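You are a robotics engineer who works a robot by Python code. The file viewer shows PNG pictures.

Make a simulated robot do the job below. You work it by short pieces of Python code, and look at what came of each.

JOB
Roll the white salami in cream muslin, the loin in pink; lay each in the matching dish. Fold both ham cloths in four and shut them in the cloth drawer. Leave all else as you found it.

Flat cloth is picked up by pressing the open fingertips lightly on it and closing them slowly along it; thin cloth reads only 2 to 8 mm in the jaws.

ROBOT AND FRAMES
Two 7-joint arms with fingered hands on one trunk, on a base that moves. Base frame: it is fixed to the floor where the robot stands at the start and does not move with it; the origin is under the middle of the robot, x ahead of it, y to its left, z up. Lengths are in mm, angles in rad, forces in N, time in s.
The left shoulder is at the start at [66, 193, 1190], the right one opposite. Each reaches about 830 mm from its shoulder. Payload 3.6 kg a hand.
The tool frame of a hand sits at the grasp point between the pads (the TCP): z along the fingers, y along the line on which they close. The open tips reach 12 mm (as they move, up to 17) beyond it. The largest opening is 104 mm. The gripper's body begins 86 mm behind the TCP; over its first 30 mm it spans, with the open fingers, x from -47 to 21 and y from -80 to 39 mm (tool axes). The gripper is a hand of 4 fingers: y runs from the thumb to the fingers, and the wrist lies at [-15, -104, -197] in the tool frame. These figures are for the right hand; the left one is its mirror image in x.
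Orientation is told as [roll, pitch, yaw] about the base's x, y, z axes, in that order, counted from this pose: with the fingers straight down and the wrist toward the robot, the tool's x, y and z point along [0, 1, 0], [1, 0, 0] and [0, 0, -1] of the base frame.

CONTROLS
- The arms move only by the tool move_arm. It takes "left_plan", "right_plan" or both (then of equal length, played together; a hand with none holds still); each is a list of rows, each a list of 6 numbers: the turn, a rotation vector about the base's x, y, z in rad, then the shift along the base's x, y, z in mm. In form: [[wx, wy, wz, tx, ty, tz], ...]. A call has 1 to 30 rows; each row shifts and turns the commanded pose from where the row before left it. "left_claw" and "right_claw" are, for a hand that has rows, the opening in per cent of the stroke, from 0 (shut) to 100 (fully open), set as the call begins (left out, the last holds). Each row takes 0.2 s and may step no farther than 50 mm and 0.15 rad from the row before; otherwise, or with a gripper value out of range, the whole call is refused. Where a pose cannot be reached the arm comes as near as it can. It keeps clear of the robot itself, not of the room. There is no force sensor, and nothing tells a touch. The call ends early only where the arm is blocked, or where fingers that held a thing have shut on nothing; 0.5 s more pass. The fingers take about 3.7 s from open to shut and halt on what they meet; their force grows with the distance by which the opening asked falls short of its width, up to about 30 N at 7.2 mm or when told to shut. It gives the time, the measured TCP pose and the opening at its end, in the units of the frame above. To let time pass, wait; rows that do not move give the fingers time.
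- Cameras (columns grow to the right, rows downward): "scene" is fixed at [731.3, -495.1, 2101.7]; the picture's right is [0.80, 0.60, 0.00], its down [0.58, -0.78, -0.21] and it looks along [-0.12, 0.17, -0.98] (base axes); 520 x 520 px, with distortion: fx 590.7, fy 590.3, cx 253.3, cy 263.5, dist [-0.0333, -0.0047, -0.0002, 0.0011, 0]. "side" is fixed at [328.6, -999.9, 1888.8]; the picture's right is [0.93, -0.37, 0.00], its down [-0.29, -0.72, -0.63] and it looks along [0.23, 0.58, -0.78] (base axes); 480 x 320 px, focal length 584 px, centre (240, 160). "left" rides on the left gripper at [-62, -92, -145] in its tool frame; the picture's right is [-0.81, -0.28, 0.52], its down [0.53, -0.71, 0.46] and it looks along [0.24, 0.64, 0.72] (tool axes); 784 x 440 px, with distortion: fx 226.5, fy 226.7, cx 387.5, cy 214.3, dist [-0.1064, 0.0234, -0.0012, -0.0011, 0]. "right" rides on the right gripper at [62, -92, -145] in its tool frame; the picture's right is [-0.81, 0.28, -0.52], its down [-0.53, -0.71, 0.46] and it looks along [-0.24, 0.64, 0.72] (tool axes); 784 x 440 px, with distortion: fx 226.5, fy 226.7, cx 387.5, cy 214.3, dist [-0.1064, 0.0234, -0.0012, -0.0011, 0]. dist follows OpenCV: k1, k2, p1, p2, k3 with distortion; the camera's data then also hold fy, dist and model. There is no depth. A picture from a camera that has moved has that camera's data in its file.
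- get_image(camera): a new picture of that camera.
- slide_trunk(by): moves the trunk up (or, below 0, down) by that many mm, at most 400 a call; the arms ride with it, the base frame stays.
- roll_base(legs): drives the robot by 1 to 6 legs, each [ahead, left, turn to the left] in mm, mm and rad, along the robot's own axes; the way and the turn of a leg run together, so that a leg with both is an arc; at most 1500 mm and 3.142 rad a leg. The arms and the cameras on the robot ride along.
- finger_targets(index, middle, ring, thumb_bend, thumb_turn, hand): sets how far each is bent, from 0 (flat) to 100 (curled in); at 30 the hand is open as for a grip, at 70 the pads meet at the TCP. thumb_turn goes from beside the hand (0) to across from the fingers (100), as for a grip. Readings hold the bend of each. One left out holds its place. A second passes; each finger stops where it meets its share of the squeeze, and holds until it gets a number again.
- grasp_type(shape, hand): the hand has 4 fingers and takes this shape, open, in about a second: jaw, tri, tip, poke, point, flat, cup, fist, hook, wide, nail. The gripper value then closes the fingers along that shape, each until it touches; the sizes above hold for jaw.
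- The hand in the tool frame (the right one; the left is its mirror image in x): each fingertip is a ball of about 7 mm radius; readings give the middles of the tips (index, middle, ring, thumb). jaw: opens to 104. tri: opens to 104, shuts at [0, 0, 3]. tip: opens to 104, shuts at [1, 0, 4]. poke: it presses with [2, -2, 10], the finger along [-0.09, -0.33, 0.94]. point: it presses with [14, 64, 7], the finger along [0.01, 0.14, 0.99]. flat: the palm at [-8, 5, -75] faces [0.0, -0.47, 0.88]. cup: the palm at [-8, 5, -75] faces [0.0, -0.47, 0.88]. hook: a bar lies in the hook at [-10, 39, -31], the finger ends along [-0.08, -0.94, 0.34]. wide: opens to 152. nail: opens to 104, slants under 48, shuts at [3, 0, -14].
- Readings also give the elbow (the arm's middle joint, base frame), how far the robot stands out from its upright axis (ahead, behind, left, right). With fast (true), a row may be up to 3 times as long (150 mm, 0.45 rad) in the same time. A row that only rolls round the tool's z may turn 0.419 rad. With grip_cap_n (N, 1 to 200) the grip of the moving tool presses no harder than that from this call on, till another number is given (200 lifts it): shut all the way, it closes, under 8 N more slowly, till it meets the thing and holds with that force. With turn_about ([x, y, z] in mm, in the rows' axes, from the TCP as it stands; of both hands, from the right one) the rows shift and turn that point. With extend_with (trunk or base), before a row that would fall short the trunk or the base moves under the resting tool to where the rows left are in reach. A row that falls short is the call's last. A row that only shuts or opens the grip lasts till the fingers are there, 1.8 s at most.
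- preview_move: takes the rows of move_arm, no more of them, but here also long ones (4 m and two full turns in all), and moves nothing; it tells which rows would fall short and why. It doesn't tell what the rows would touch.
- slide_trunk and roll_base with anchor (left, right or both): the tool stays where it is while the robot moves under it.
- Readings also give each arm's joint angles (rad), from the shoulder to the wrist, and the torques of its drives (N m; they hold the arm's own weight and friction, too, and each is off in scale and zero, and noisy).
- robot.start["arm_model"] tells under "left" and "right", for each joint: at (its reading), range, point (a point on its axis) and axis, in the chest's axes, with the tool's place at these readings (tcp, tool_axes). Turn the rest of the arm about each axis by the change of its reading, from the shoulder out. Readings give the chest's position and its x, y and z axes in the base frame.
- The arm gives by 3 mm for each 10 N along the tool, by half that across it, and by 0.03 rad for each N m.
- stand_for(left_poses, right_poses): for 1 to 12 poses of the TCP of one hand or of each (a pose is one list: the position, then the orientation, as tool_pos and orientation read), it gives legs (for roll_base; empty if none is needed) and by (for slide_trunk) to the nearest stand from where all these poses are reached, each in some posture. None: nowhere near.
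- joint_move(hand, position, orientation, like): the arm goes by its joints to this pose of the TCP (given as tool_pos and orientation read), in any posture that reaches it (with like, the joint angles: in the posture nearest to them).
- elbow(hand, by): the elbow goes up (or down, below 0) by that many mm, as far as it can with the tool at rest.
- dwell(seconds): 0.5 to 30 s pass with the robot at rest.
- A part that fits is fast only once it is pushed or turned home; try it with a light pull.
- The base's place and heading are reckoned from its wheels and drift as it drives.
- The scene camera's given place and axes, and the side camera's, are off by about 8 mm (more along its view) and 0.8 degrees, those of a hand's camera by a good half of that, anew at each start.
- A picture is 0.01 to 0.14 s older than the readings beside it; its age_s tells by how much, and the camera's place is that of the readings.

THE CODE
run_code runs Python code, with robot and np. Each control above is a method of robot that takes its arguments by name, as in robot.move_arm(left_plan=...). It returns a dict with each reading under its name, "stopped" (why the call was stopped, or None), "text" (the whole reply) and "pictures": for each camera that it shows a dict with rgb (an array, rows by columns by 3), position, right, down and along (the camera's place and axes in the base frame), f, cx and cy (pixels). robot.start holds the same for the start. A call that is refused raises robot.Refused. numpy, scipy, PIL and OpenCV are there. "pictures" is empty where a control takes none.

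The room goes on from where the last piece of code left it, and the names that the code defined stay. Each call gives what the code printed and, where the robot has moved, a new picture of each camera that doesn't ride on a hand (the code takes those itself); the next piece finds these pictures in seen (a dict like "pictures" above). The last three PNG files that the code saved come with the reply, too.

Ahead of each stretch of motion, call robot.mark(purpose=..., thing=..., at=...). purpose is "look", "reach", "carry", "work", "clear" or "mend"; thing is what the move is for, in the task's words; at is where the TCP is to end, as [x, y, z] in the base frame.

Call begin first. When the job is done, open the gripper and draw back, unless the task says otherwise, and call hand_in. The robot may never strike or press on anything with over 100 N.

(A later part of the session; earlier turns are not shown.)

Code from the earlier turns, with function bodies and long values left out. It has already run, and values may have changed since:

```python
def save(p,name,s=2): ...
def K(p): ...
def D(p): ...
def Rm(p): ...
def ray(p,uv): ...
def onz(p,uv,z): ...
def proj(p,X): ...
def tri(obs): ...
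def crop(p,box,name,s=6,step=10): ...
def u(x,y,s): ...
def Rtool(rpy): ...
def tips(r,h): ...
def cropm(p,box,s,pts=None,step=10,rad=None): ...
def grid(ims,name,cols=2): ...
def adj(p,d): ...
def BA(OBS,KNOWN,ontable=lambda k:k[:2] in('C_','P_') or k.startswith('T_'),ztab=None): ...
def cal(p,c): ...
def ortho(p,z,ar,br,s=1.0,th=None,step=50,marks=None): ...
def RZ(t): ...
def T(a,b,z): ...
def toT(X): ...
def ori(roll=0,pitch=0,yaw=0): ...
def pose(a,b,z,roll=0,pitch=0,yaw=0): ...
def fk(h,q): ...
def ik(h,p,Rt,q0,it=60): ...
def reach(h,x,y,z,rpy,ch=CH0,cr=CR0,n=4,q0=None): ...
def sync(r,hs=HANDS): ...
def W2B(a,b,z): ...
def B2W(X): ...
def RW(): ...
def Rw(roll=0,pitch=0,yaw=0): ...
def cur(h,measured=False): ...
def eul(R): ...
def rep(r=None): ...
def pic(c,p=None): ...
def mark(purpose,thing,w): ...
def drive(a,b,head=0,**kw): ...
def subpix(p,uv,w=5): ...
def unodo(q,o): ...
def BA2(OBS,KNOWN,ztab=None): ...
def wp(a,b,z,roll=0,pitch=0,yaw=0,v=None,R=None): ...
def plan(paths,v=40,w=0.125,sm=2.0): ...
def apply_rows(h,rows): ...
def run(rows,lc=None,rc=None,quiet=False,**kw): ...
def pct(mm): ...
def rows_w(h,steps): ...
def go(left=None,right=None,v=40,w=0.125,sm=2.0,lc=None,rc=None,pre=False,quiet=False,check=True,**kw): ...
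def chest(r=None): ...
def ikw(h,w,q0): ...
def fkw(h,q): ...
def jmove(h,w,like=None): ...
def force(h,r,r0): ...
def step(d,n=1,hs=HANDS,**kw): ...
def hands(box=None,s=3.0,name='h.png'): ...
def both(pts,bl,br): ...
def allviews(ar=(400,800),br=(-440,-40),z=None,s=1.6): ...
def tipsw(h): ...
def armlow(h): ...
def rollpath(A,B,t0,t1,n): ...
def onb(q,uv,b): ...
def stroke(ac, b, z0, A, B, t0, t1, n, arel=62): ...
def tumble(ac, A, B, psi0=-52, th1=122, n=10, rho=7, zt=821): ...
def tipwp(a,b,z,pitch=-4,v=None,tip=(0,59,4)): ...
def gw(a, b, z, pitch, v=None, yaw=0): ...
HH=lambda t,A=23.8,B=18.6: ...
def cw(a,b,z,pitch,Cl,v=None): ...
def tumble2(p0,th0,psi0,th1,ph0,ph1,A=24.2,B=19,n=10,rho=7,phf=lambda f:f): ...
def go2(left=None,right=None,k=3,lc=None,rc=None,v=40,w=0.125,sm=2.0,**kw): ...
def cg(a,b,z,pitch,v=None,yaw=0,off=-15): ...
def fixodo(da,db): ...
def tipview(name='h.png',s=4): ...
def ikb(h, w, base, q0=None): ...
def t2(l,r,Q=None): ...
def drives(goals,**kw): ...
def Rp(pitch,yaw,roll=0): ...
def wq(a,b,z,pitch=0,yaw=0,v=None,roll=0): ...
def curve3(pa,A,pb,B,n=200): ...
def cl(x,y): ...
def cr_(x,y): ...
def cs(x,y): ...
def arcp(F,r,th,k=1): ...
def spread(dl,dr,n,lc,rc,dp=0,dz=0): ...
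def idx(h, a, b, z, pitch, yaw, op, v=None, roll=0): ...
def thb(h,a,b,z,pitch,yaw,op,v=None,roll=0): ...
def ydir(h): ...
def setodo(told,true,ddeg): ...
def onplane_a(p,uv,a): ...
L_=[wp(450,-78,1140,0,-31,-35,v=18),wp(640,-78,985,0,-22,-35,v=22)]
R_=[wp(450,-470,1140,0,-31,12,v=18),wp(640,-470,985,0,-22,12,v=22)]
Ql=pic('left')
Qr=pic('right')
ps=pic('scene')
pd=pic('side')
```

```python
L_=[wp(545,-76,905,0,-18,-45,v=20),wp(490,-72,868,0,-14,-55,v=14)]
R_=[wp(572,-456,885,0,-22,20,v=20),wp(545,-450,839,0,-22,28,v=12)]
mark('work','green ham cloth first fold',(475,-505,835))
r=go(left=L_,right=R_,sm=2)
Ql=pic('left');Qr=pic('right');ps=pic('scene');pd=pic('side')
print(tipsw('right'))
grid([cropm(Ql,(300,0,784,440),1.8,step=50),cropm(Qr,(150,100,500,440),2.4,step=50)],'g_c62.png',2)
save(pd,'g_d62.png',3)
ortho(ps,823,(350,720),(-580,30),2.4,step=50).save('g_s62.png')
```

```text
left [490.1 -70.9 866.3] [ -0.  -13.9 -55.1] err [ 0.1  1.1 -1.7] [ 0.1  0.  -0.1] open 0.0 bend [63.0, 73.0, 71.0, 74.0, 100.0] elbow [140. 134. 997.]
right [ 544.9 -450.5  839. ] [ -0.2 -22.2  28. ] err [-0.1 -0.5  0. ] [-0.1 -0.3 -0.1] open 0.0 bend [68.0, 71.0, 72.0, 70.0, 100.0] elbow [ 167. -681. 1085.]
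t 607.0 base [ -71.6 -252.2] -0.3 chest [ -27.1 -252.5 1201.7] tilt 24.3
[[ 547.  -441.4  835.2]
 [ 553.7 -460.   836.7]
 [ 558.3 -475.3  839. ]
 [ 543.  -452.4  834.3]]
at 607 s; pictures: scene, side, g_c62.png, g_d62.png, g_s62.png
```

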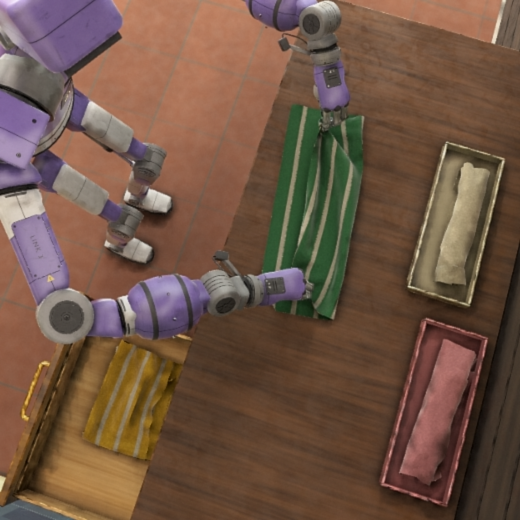

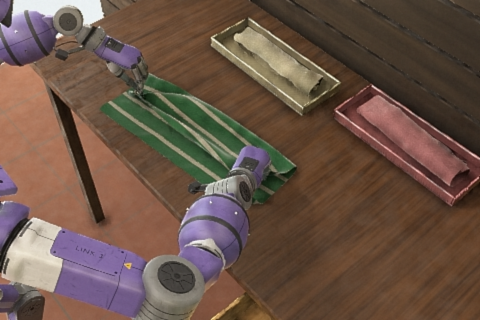

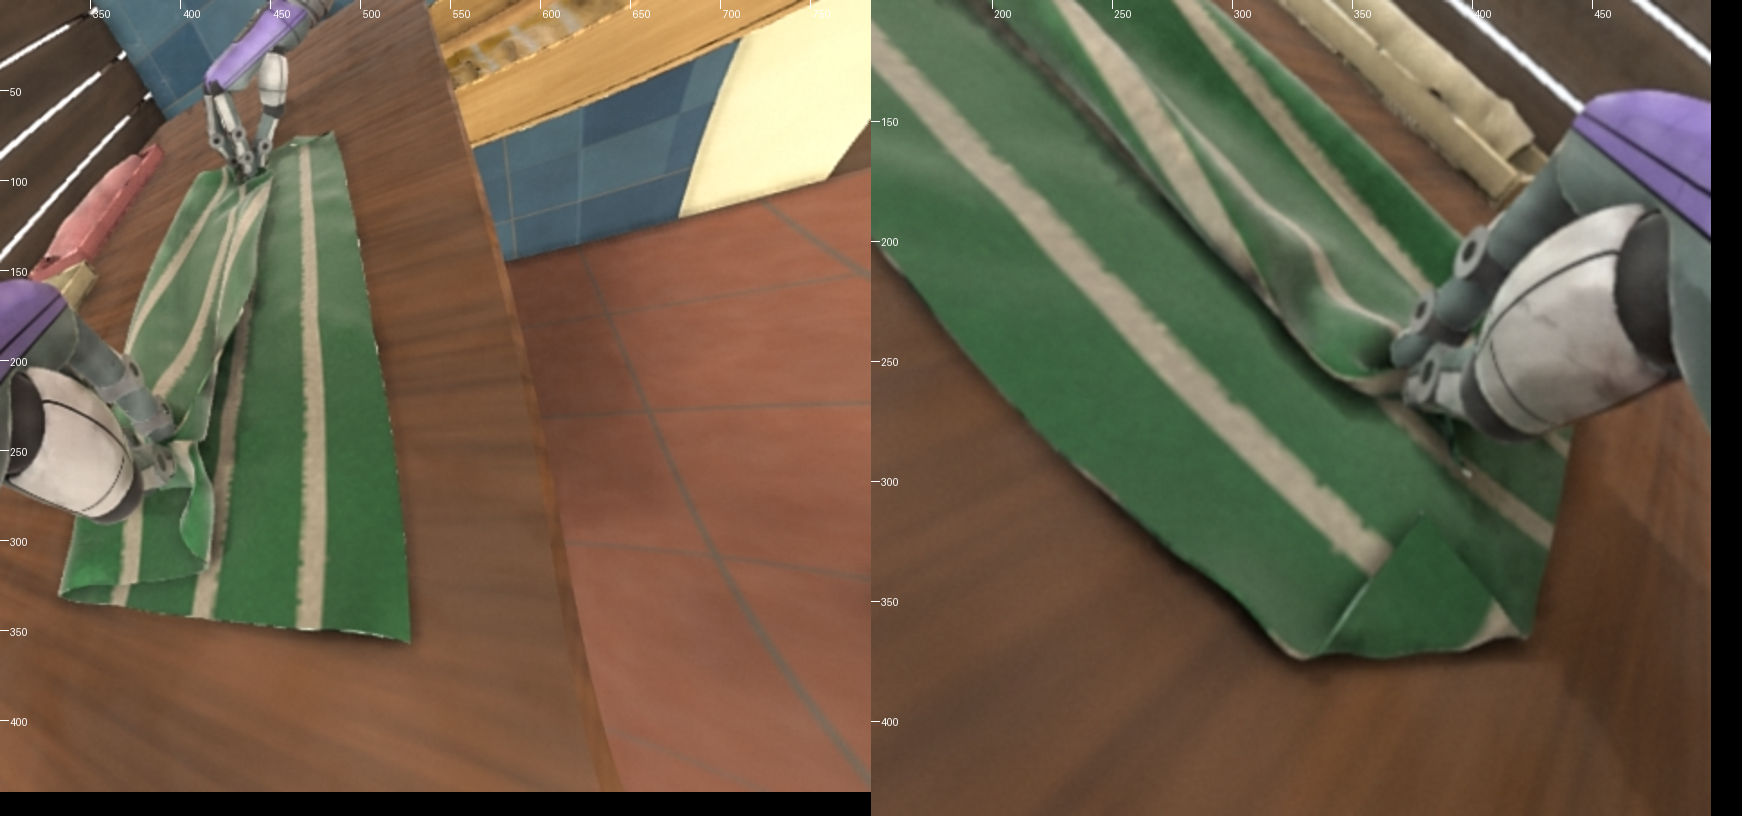

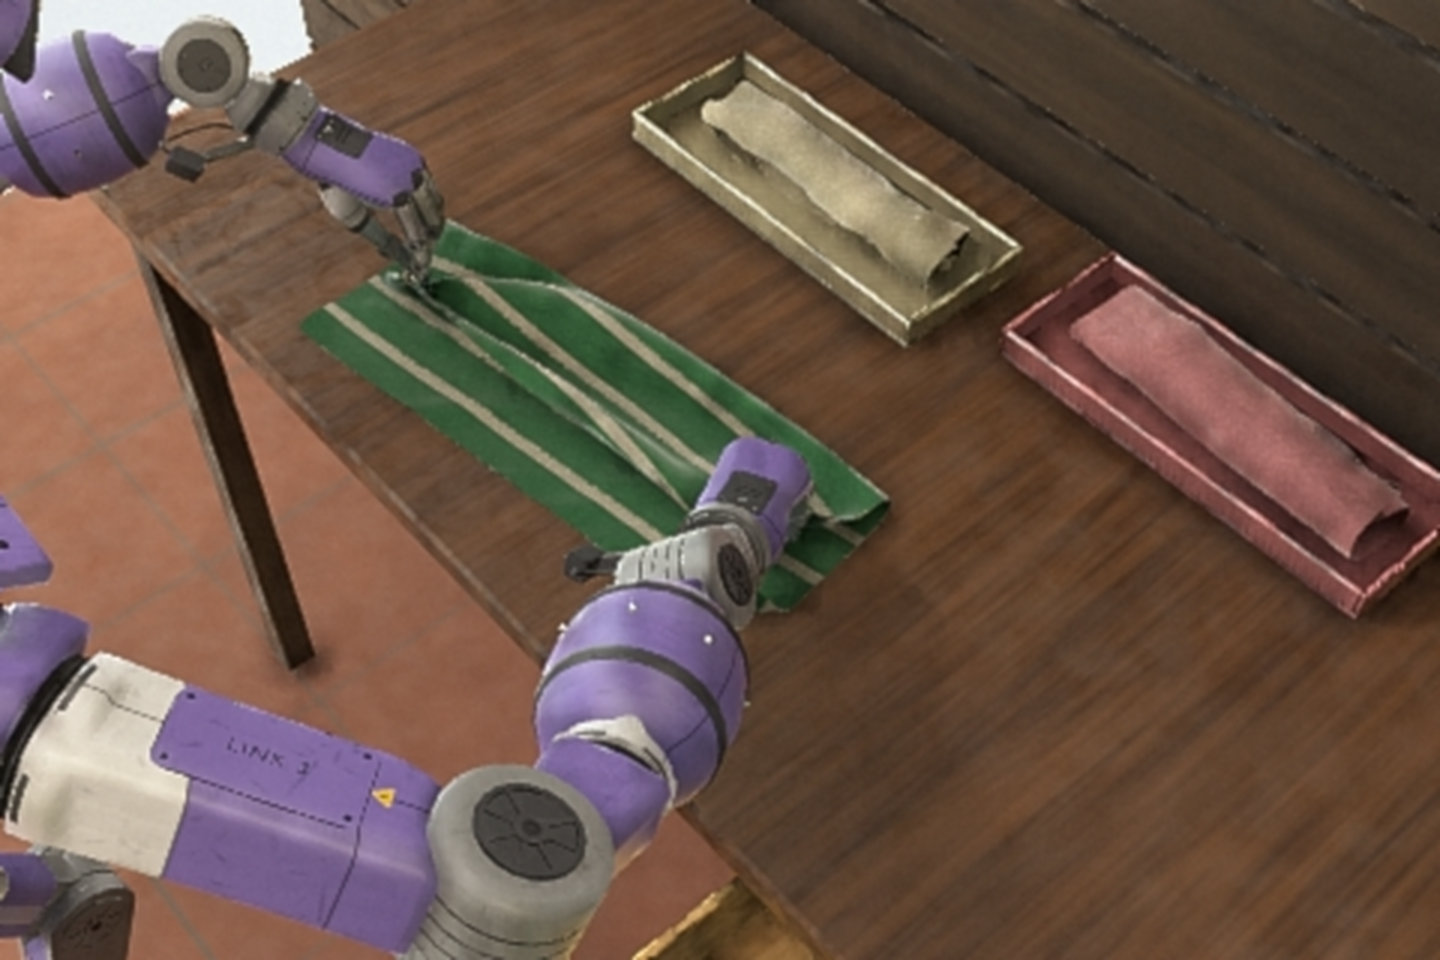

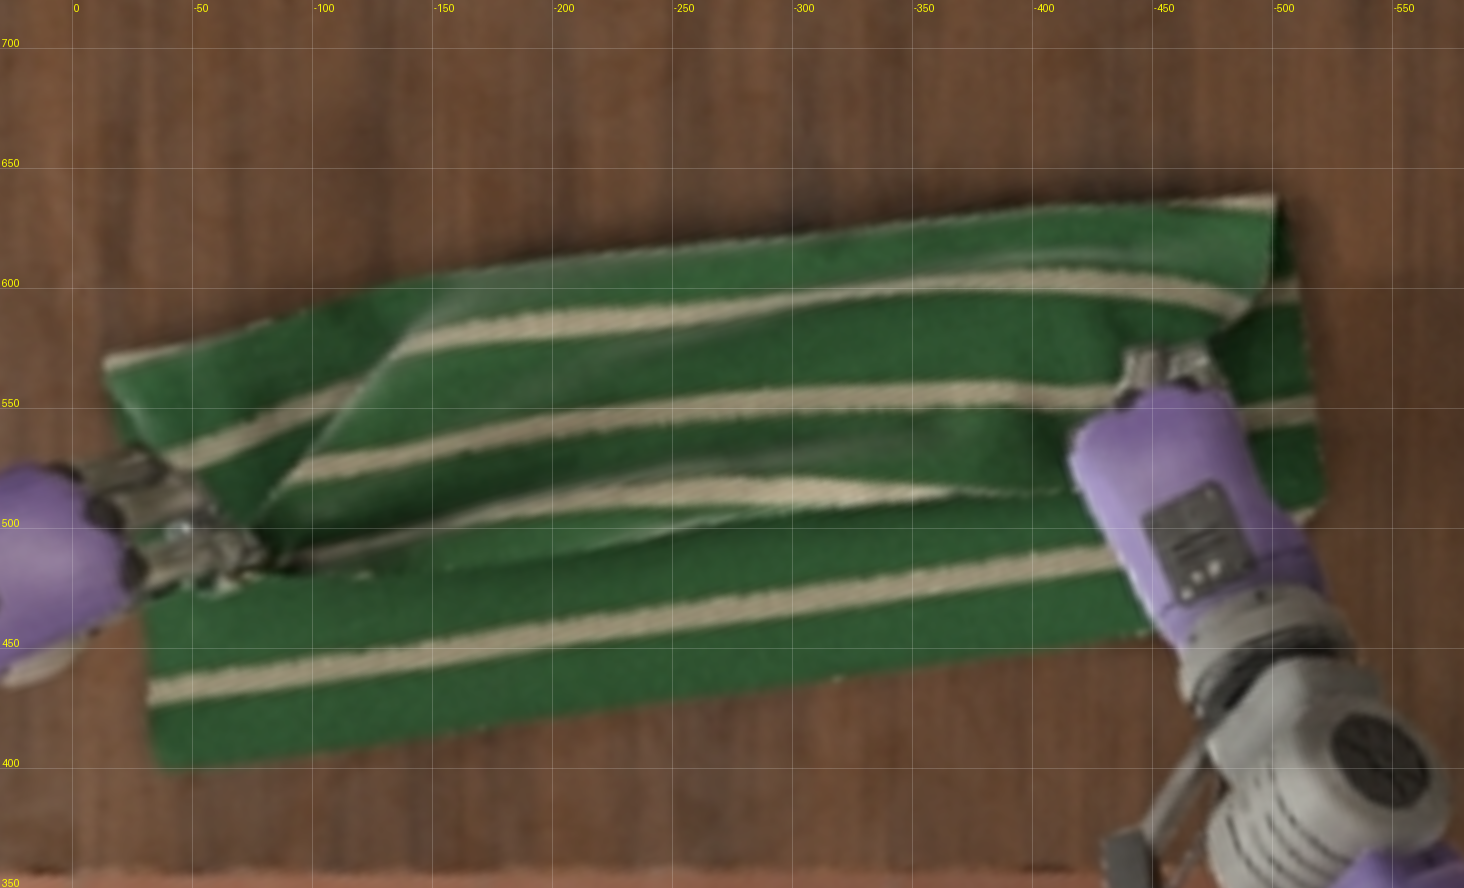

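```python
for nm,uv,z in [('tip',(378.5,314),834),('tip',(378.5,314),828),('foldL',(328,373),826),('foldR',(422,365),826),('G4ear',(398,296),824)]:
    print(nm,toT(onz(Qr,uv,z)).round())
print(toT(Qr['position']))
grid([cropm(Qr,(310,220,450,390),5.5,step=20),cropm(Ql,(420,50,520,130),8,step=20)],'g_c63.png',2)
```

```text
tip [ 504. -474.  834.]
tip [ 510. -475.  828.]
foldL [ 463. -475.  826.]
foldR [ 510. -515.  826.]
G4ear [ 541. -478.  824.]
[ 403.1 -461.8  931.6]
at 607 s; pictures: g_c63.png
```

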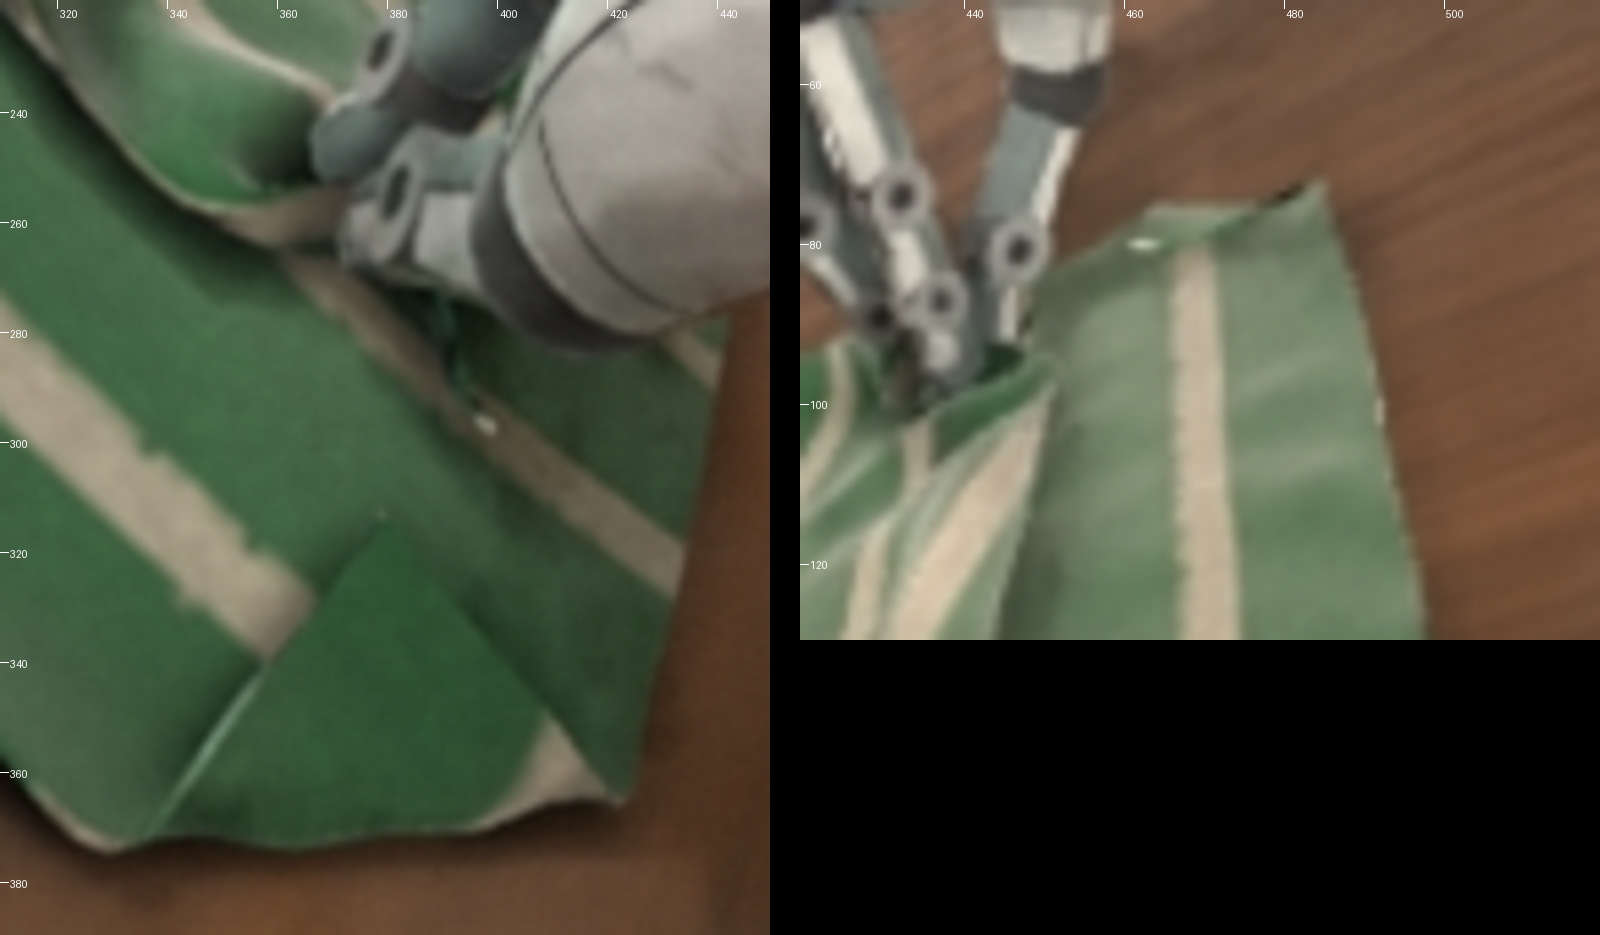

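```python
L_=[wp(470,-85,868,0,-12,-58),wp(425,-126,868,0,-10,-62)]
R_=[wp(524,-462,835.5,0,-4,35,v=8),wp(466,-513,835.5,0,-3,38,v=9)]
r=go(left=L_,right=R_,sm=2)
Ql=pic('left');Qr=pic('right');ps=pic('scene');pd=pic('side')
print(tipsw('right'))
grid([cropm(Ql,(300,0,600,440),1.9,step=50),cropm(Qr,(270,170,480,390),3.8,step=50)],'g_c64.png',2)
cropm(pd,(85,55,315,235),6,step=20).save('g_d64.png')
ortho(ps,823,(350,720),(-580,30),2.4,step=50).save('g_s64.png')
```

```text
left [ 424.2 -125.6  866. ] [ -0.2 -10.1 -62.2] err [-0.8  0.4 -2. ] [-0.2  0.1 -0.2] open 0.0 bend [63.0, 73.0, 72.0, 75.0, 100.0] elbow [124. 139. 989.]
right [ 466.5 -512.4  837.1] [ 0.1 -3.1 37.8] err [0.5 0.6 1.6] [ 0.1 -0.  -0.2] open 0.0 bend [68.0, 71.0, 72.0, 71.0, 100.0] elbow [ 159. -709. 1169.]
t 610.4 base [ -71.6 -252.2] -0.3 chest [ -26.9 -252.3 1200.8] tilt 24.4
[[ 465.9 -502.7  832.1]
 [ 476.  -520.8  833.8]
 [ 483.8 -534.6  836.8]
 [ 462.8 -515.5  834.9]]
at 610 s; pictures: scene, side, g_c64.png, g_d64.png, g_s64.png
```

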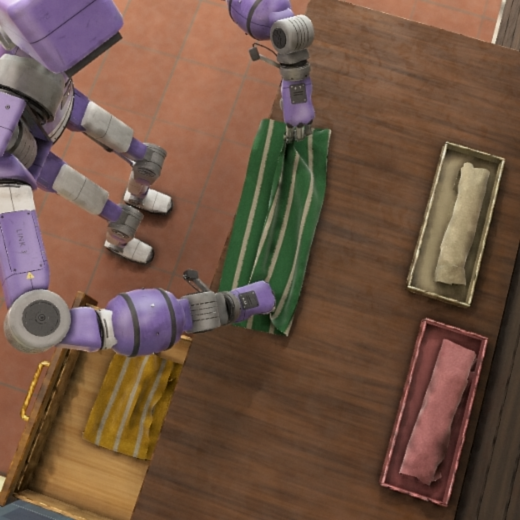

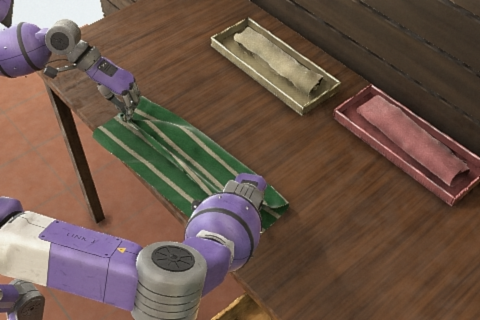

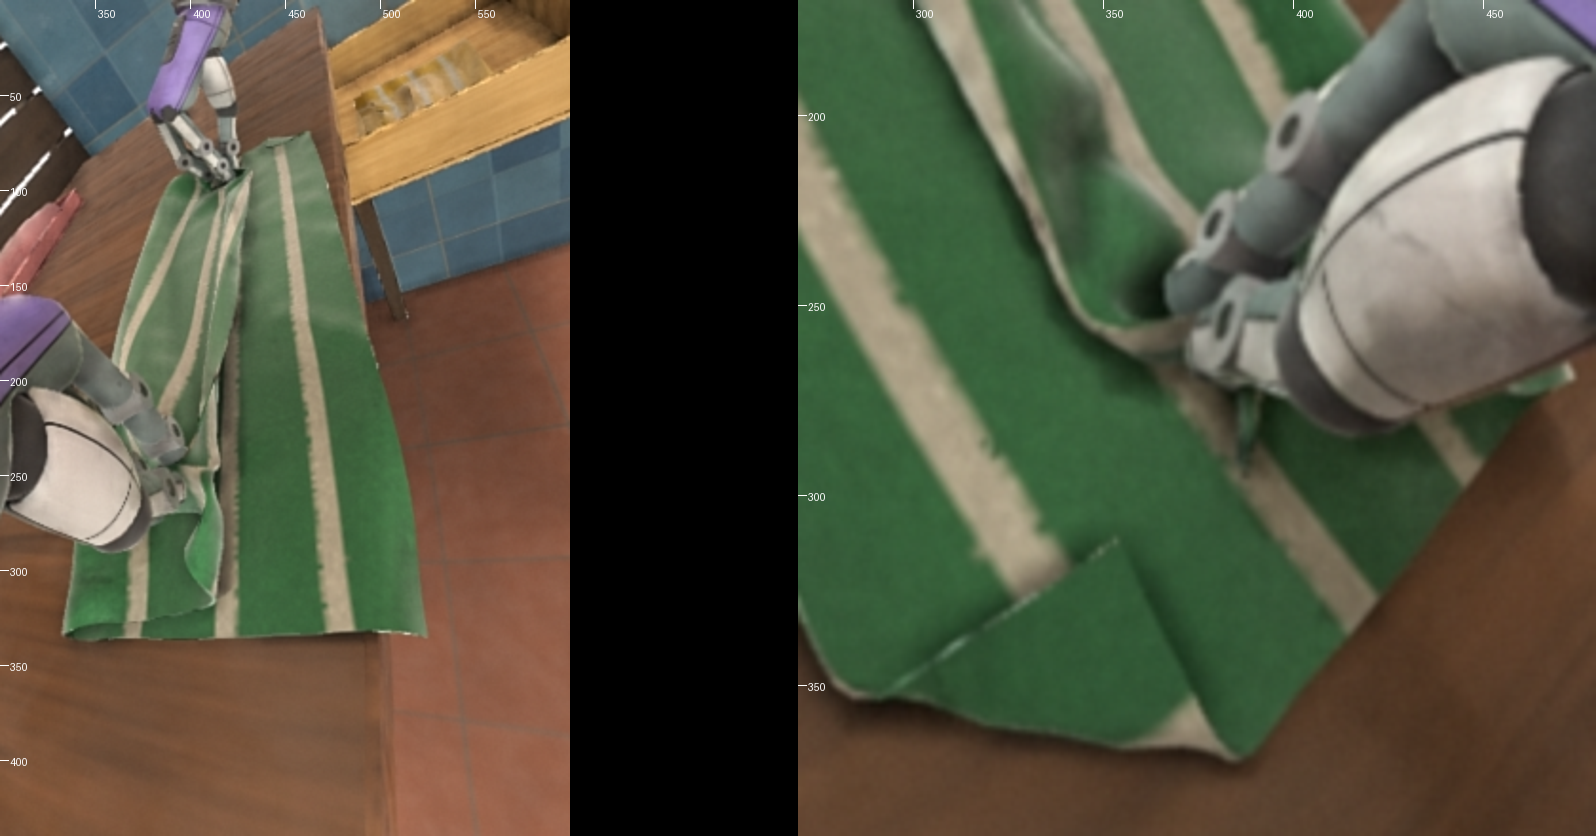

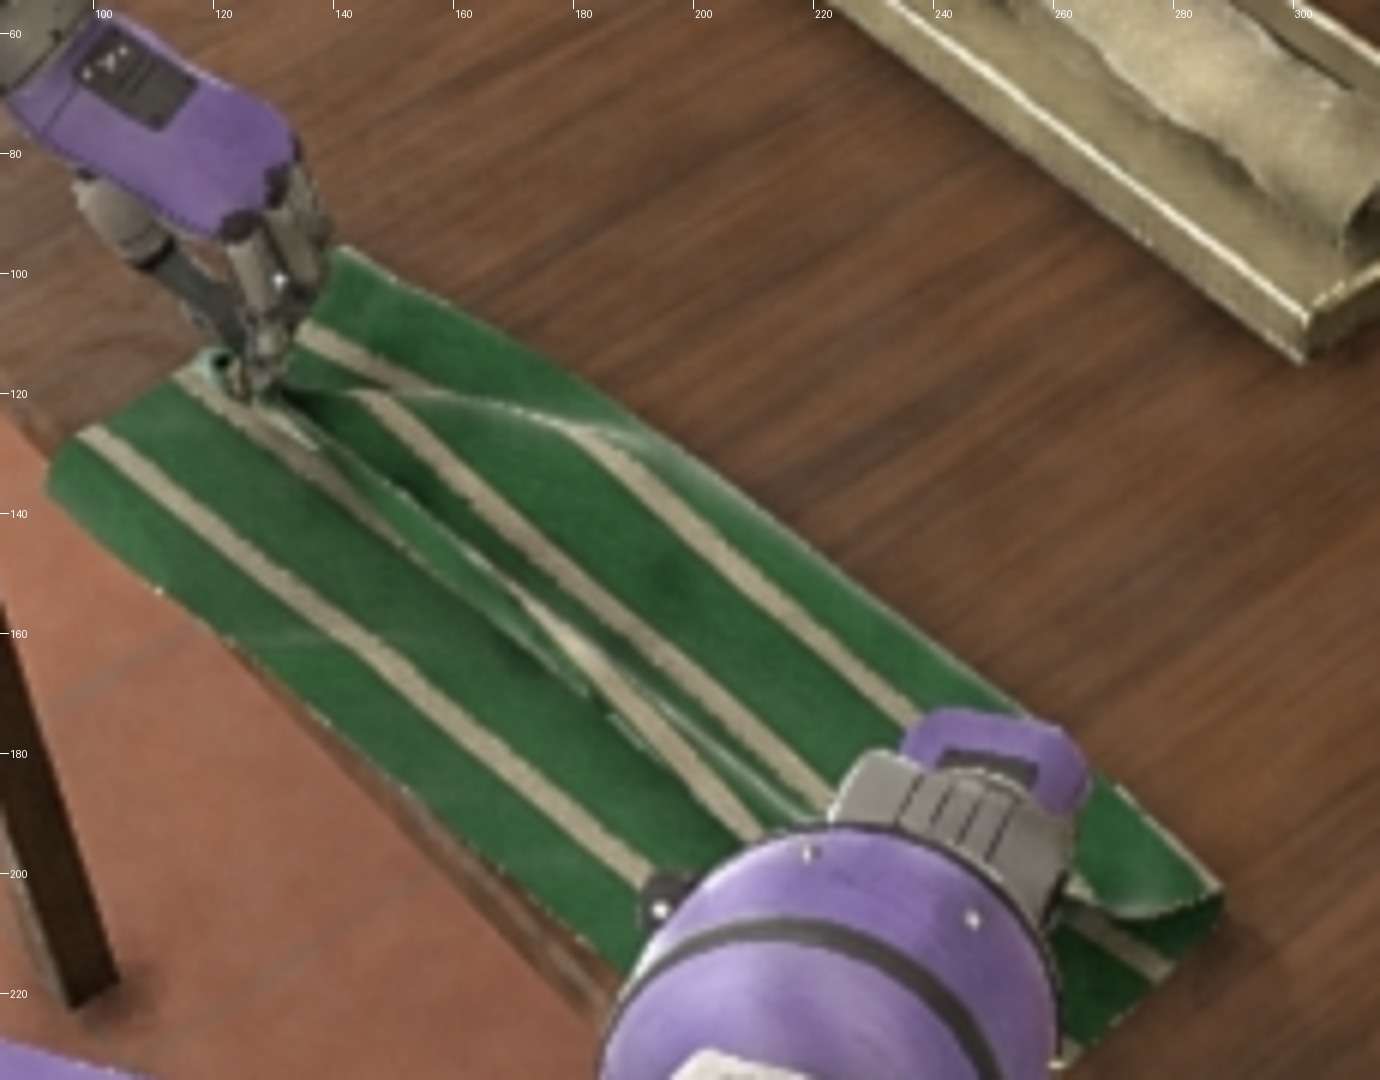

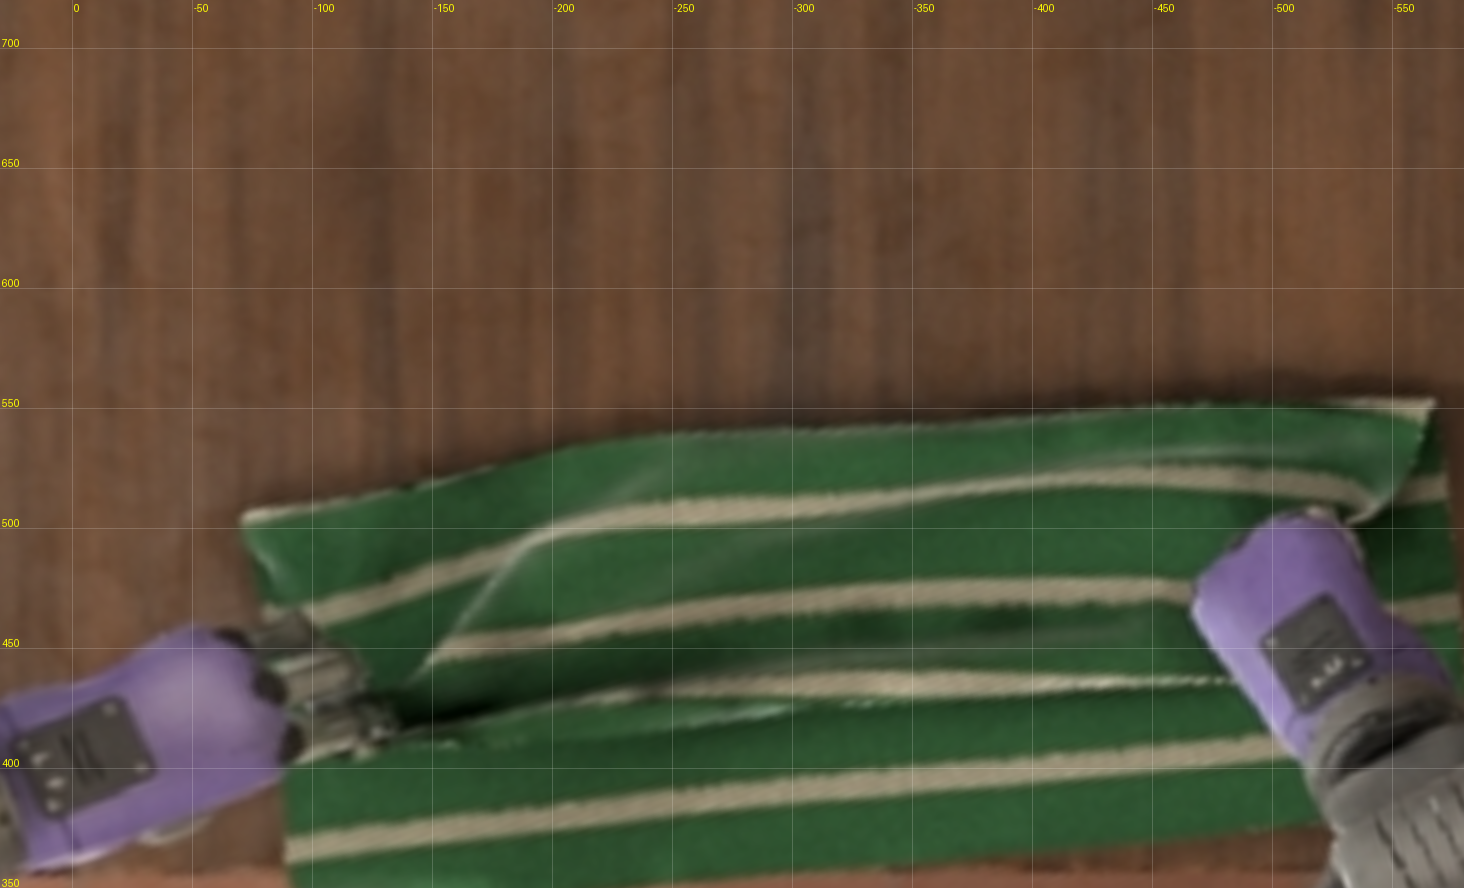

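```python
mark('mend','green ham cloth',(545,-435,836))
L_=[wp(418,-124,838,0,-6,-62,v=8),wp(505,-45,837,0,-6,-62,v=16)]
R_=[wp(466,-513,835.5,0,-3,38),wp(546,-434,835.5,0,-3,30,v=16)]
r=go(left=L_,right=R_,sm=2)
Ql=pic('left');Qr=pic('right');ps=pic('scene');pd=pic('side')
print(tipsw('left'))
grid([cropm(Ql,(300,130,560,390),3.2,step=50),cropm(Qr,(270,170,480,390),3.8,step=50)],'g_c65.png',2)
cropm(pd,(85,40,315,220),6,step=20).save('g_d65.png')
ortho(ps,823,(350,720),(-560,50),2.4,step=50).save('g_s65.png')
for p_ in (20,30,40): go(right=[wp(546,-434,838,0,p_,15)],pre=True)
```

```text
left [504.3 -44.1 836.6] [  0.   -6.2 -62.1] err [-0.7  0.9 -0.4] [-0.2 -0.1 -0.1] open 0.0 bend [63.0, 73.0, 72.0, 75.0, 100.0] elbow [ 174.  117. 1009.]
right [ 545.1 -434.2  836.9] [ 0.2 -2.8 30.2] err [-0.9 -0.2  1.4] [0.1 0.3 0.2] open 0.0 bend [68.0, 71.0, 72.0, 71.0, 100.0] elbow [ 236. -637. 1165.]
t 613.5 base [ -71.6 -252.2] -0.3 chest [ -27.3 -252.6 1200.9] tilt 24.4
[[503.6 -60.3 831.7]
 [513.6 -38.6 835.9]
 [528.4 -31.4 835.7]
 [505.4 -45.6 838.2]]
6 rows: every row is in reach
8 rows: every row is in reach
9 rows: right hand would fall short: row 8 (row 8: the arm is stretched; short by 1.0 mm and 0.052 rad; the last pose is in reach with the trunk moved by -50.0 mm; with extend_with the robot looks for a place from which the rows are in reach)
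at 614 s; pictures: scene, side, g_c65.png, g_d65.png, g_s65.png
```

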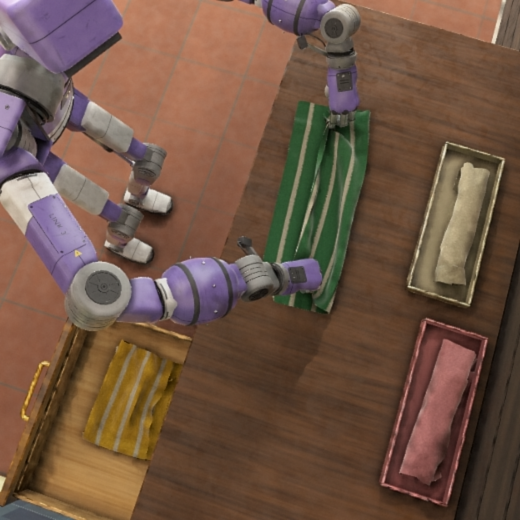

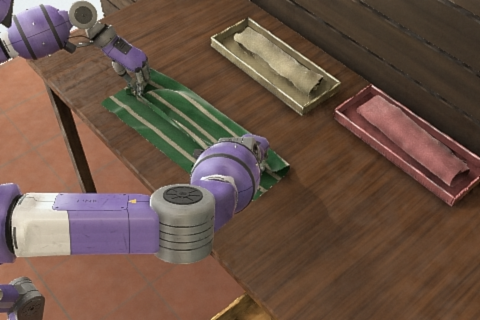

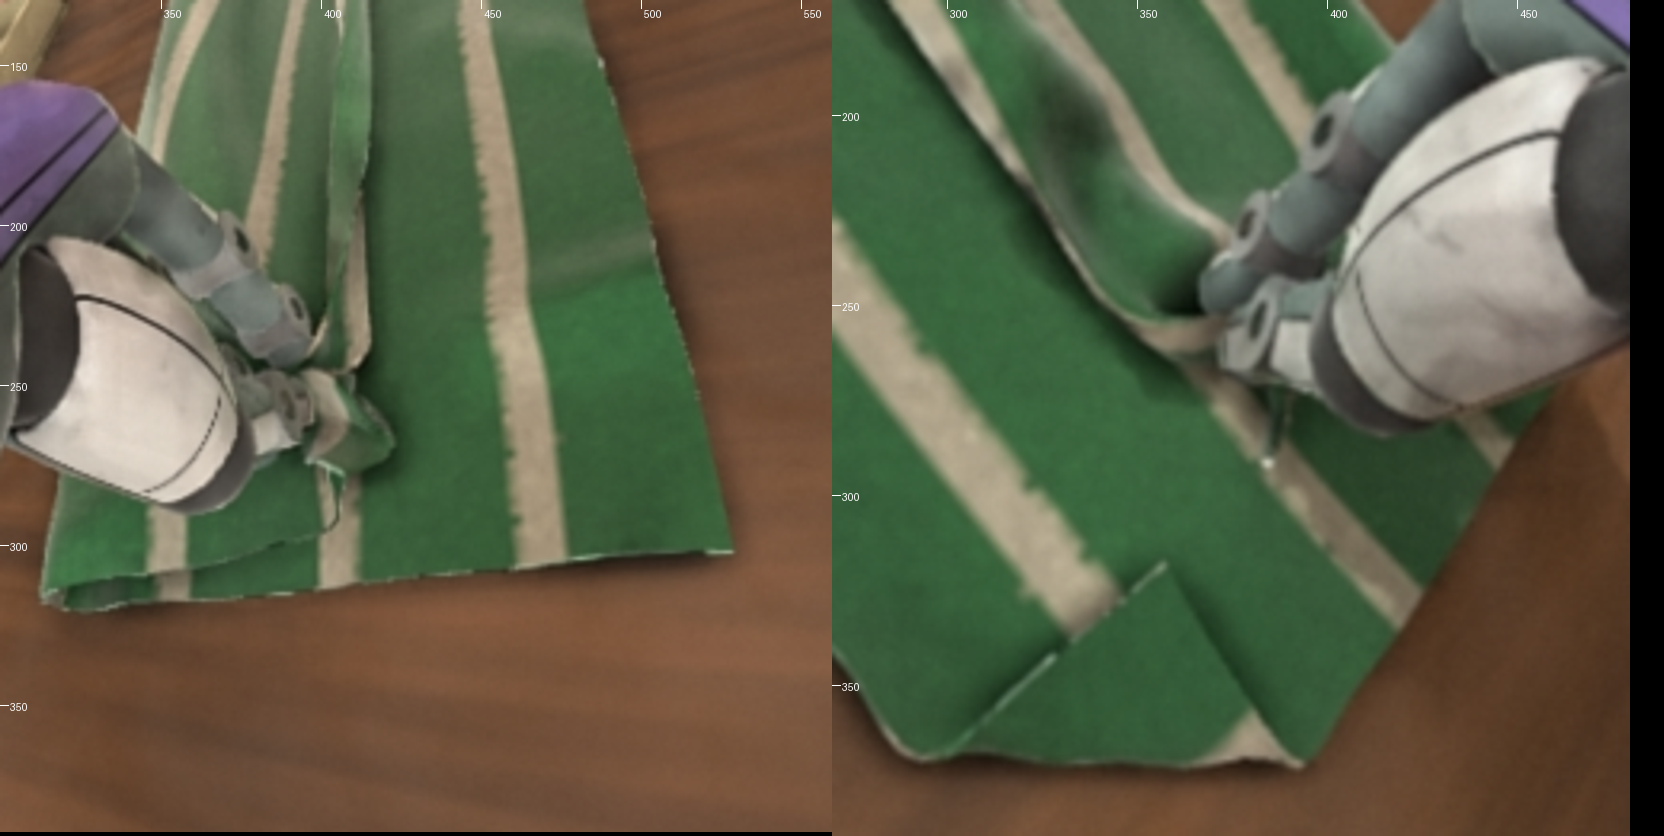

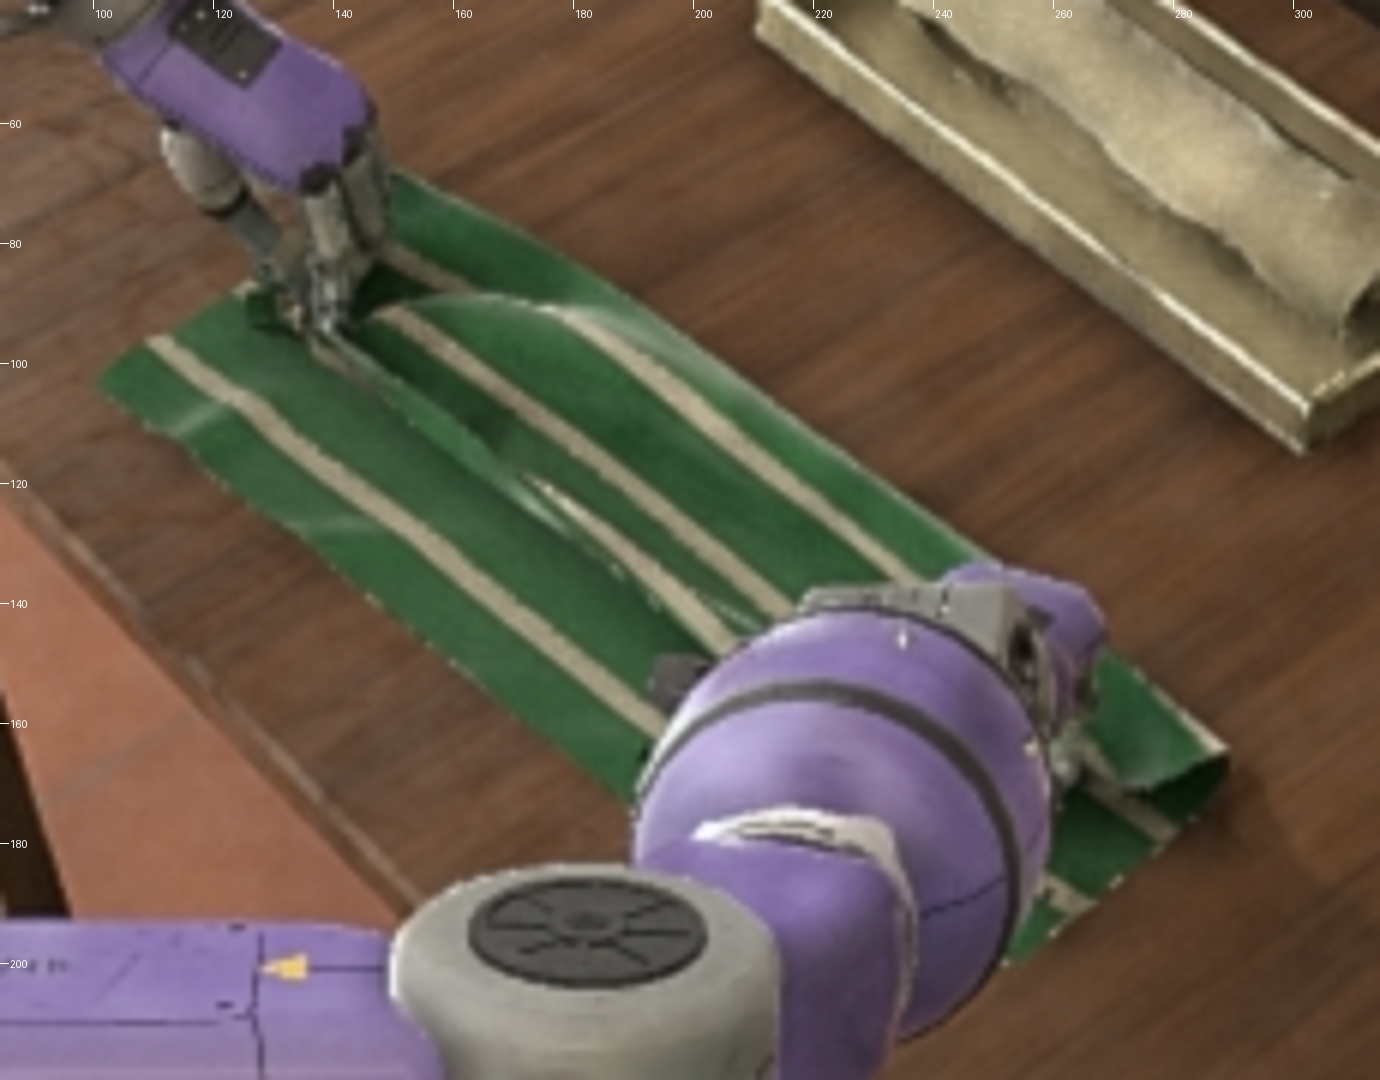

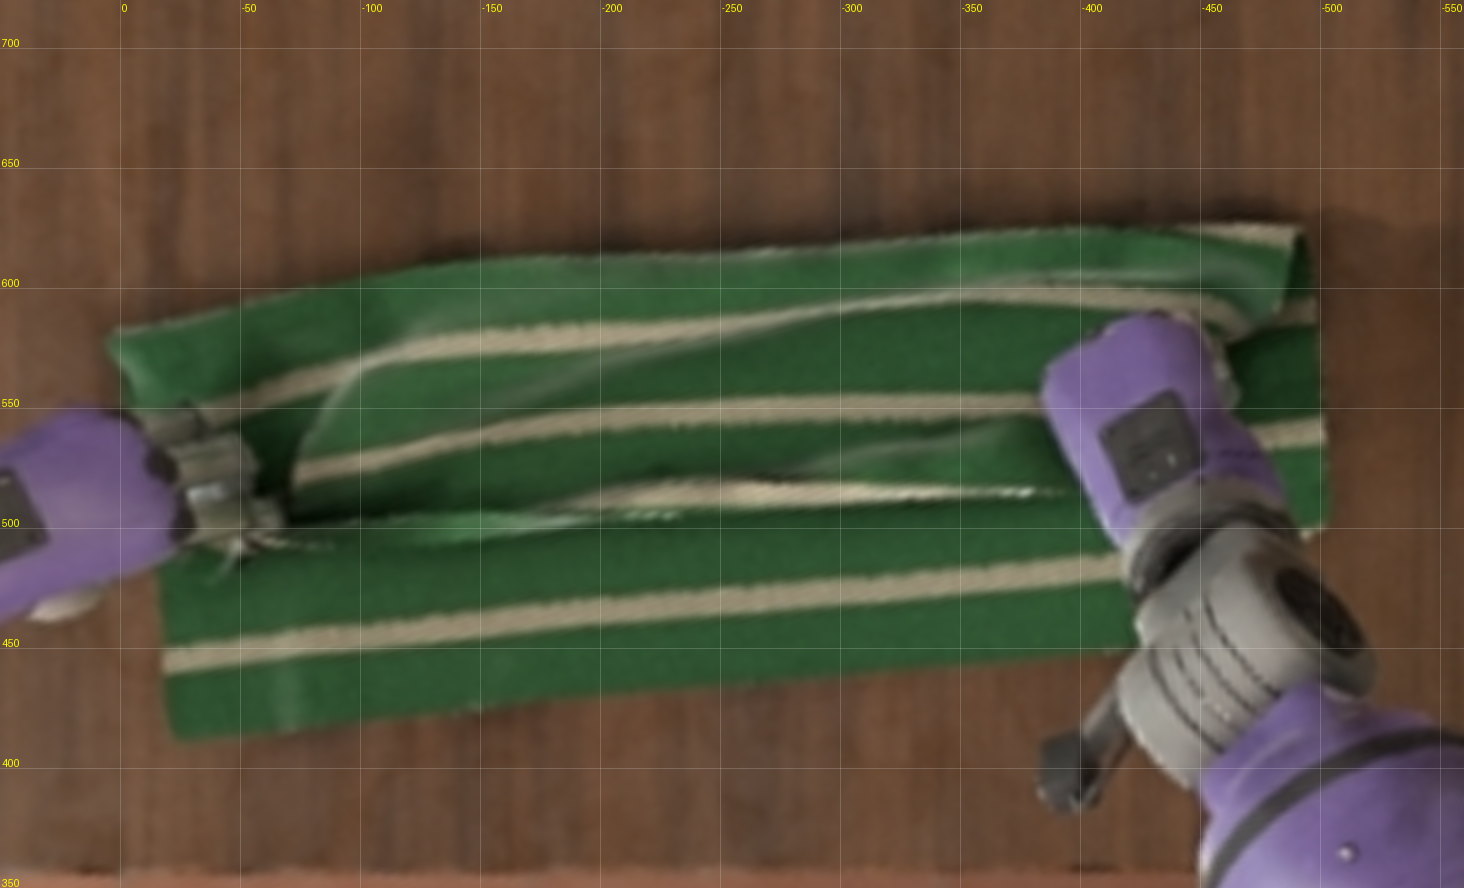

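```python
mark('clear','green ham cloth',(520,-240,900))
r=go(left=[wp(498,-44,846,0,-4,-62,v=5)],right=[wp(543,-436,843,0,6,24,v=5)],quiet=True)
rows=plan({'left':[wp(498,-42,850,0,-4,-62,v=2),wp(492,-30,905,0,-10,-55,v=16)],'right':[wp(541,-437,847,0,8,22,v=2),wp(535,-440,905,0,-6,28,v=16)]},40,0.125,2.0)
r=run(rows,lc=36,rc=36)
Ql=pic('left');Qr=pic('right');ps=pic('scene');pd=pic('side')
grid([cropm(Ql,(300,130,560,390),3.2,step=50),cropm(Qr,(250,170,480,400),3.6,step=50)],'g_c66.png',2)
cropm(pd,(85,40,315,220),6,step=20).save('g_d66.png')
ortho(ps,823,(350,720),(-560,50),2.4,step=50).save('g_s66.png')
```

```text
left [492.  -28.5 903.9] [ -0.1  -9.9 -54.8] err [-0.   1.5 -1.1] [0.  0.1 0.2] open 38.1 bend [56.0, 56.0, 56.0, 54.0, 100.0] elbow [ 148.  151. 1022.]
right [ 535.2 -440.5  904.4] [ 0.1 -5.9 27.8] err [ 0.2 -0.5 -0.6] [ 0.1  0.1 -0.2] open 38.1 bend [55.0, 55.0, 56.0, 55.0, 100.0] elbow [ 213. -665. 1201.]
t 616.9 base [ -71.6 -252.2] -0.3 chest [ -27.1 -252.5 1201.3] tilt 24.3
at 617 s; pictures: scene, side, g_c66.png, g_d66.png, g_s66.png
```

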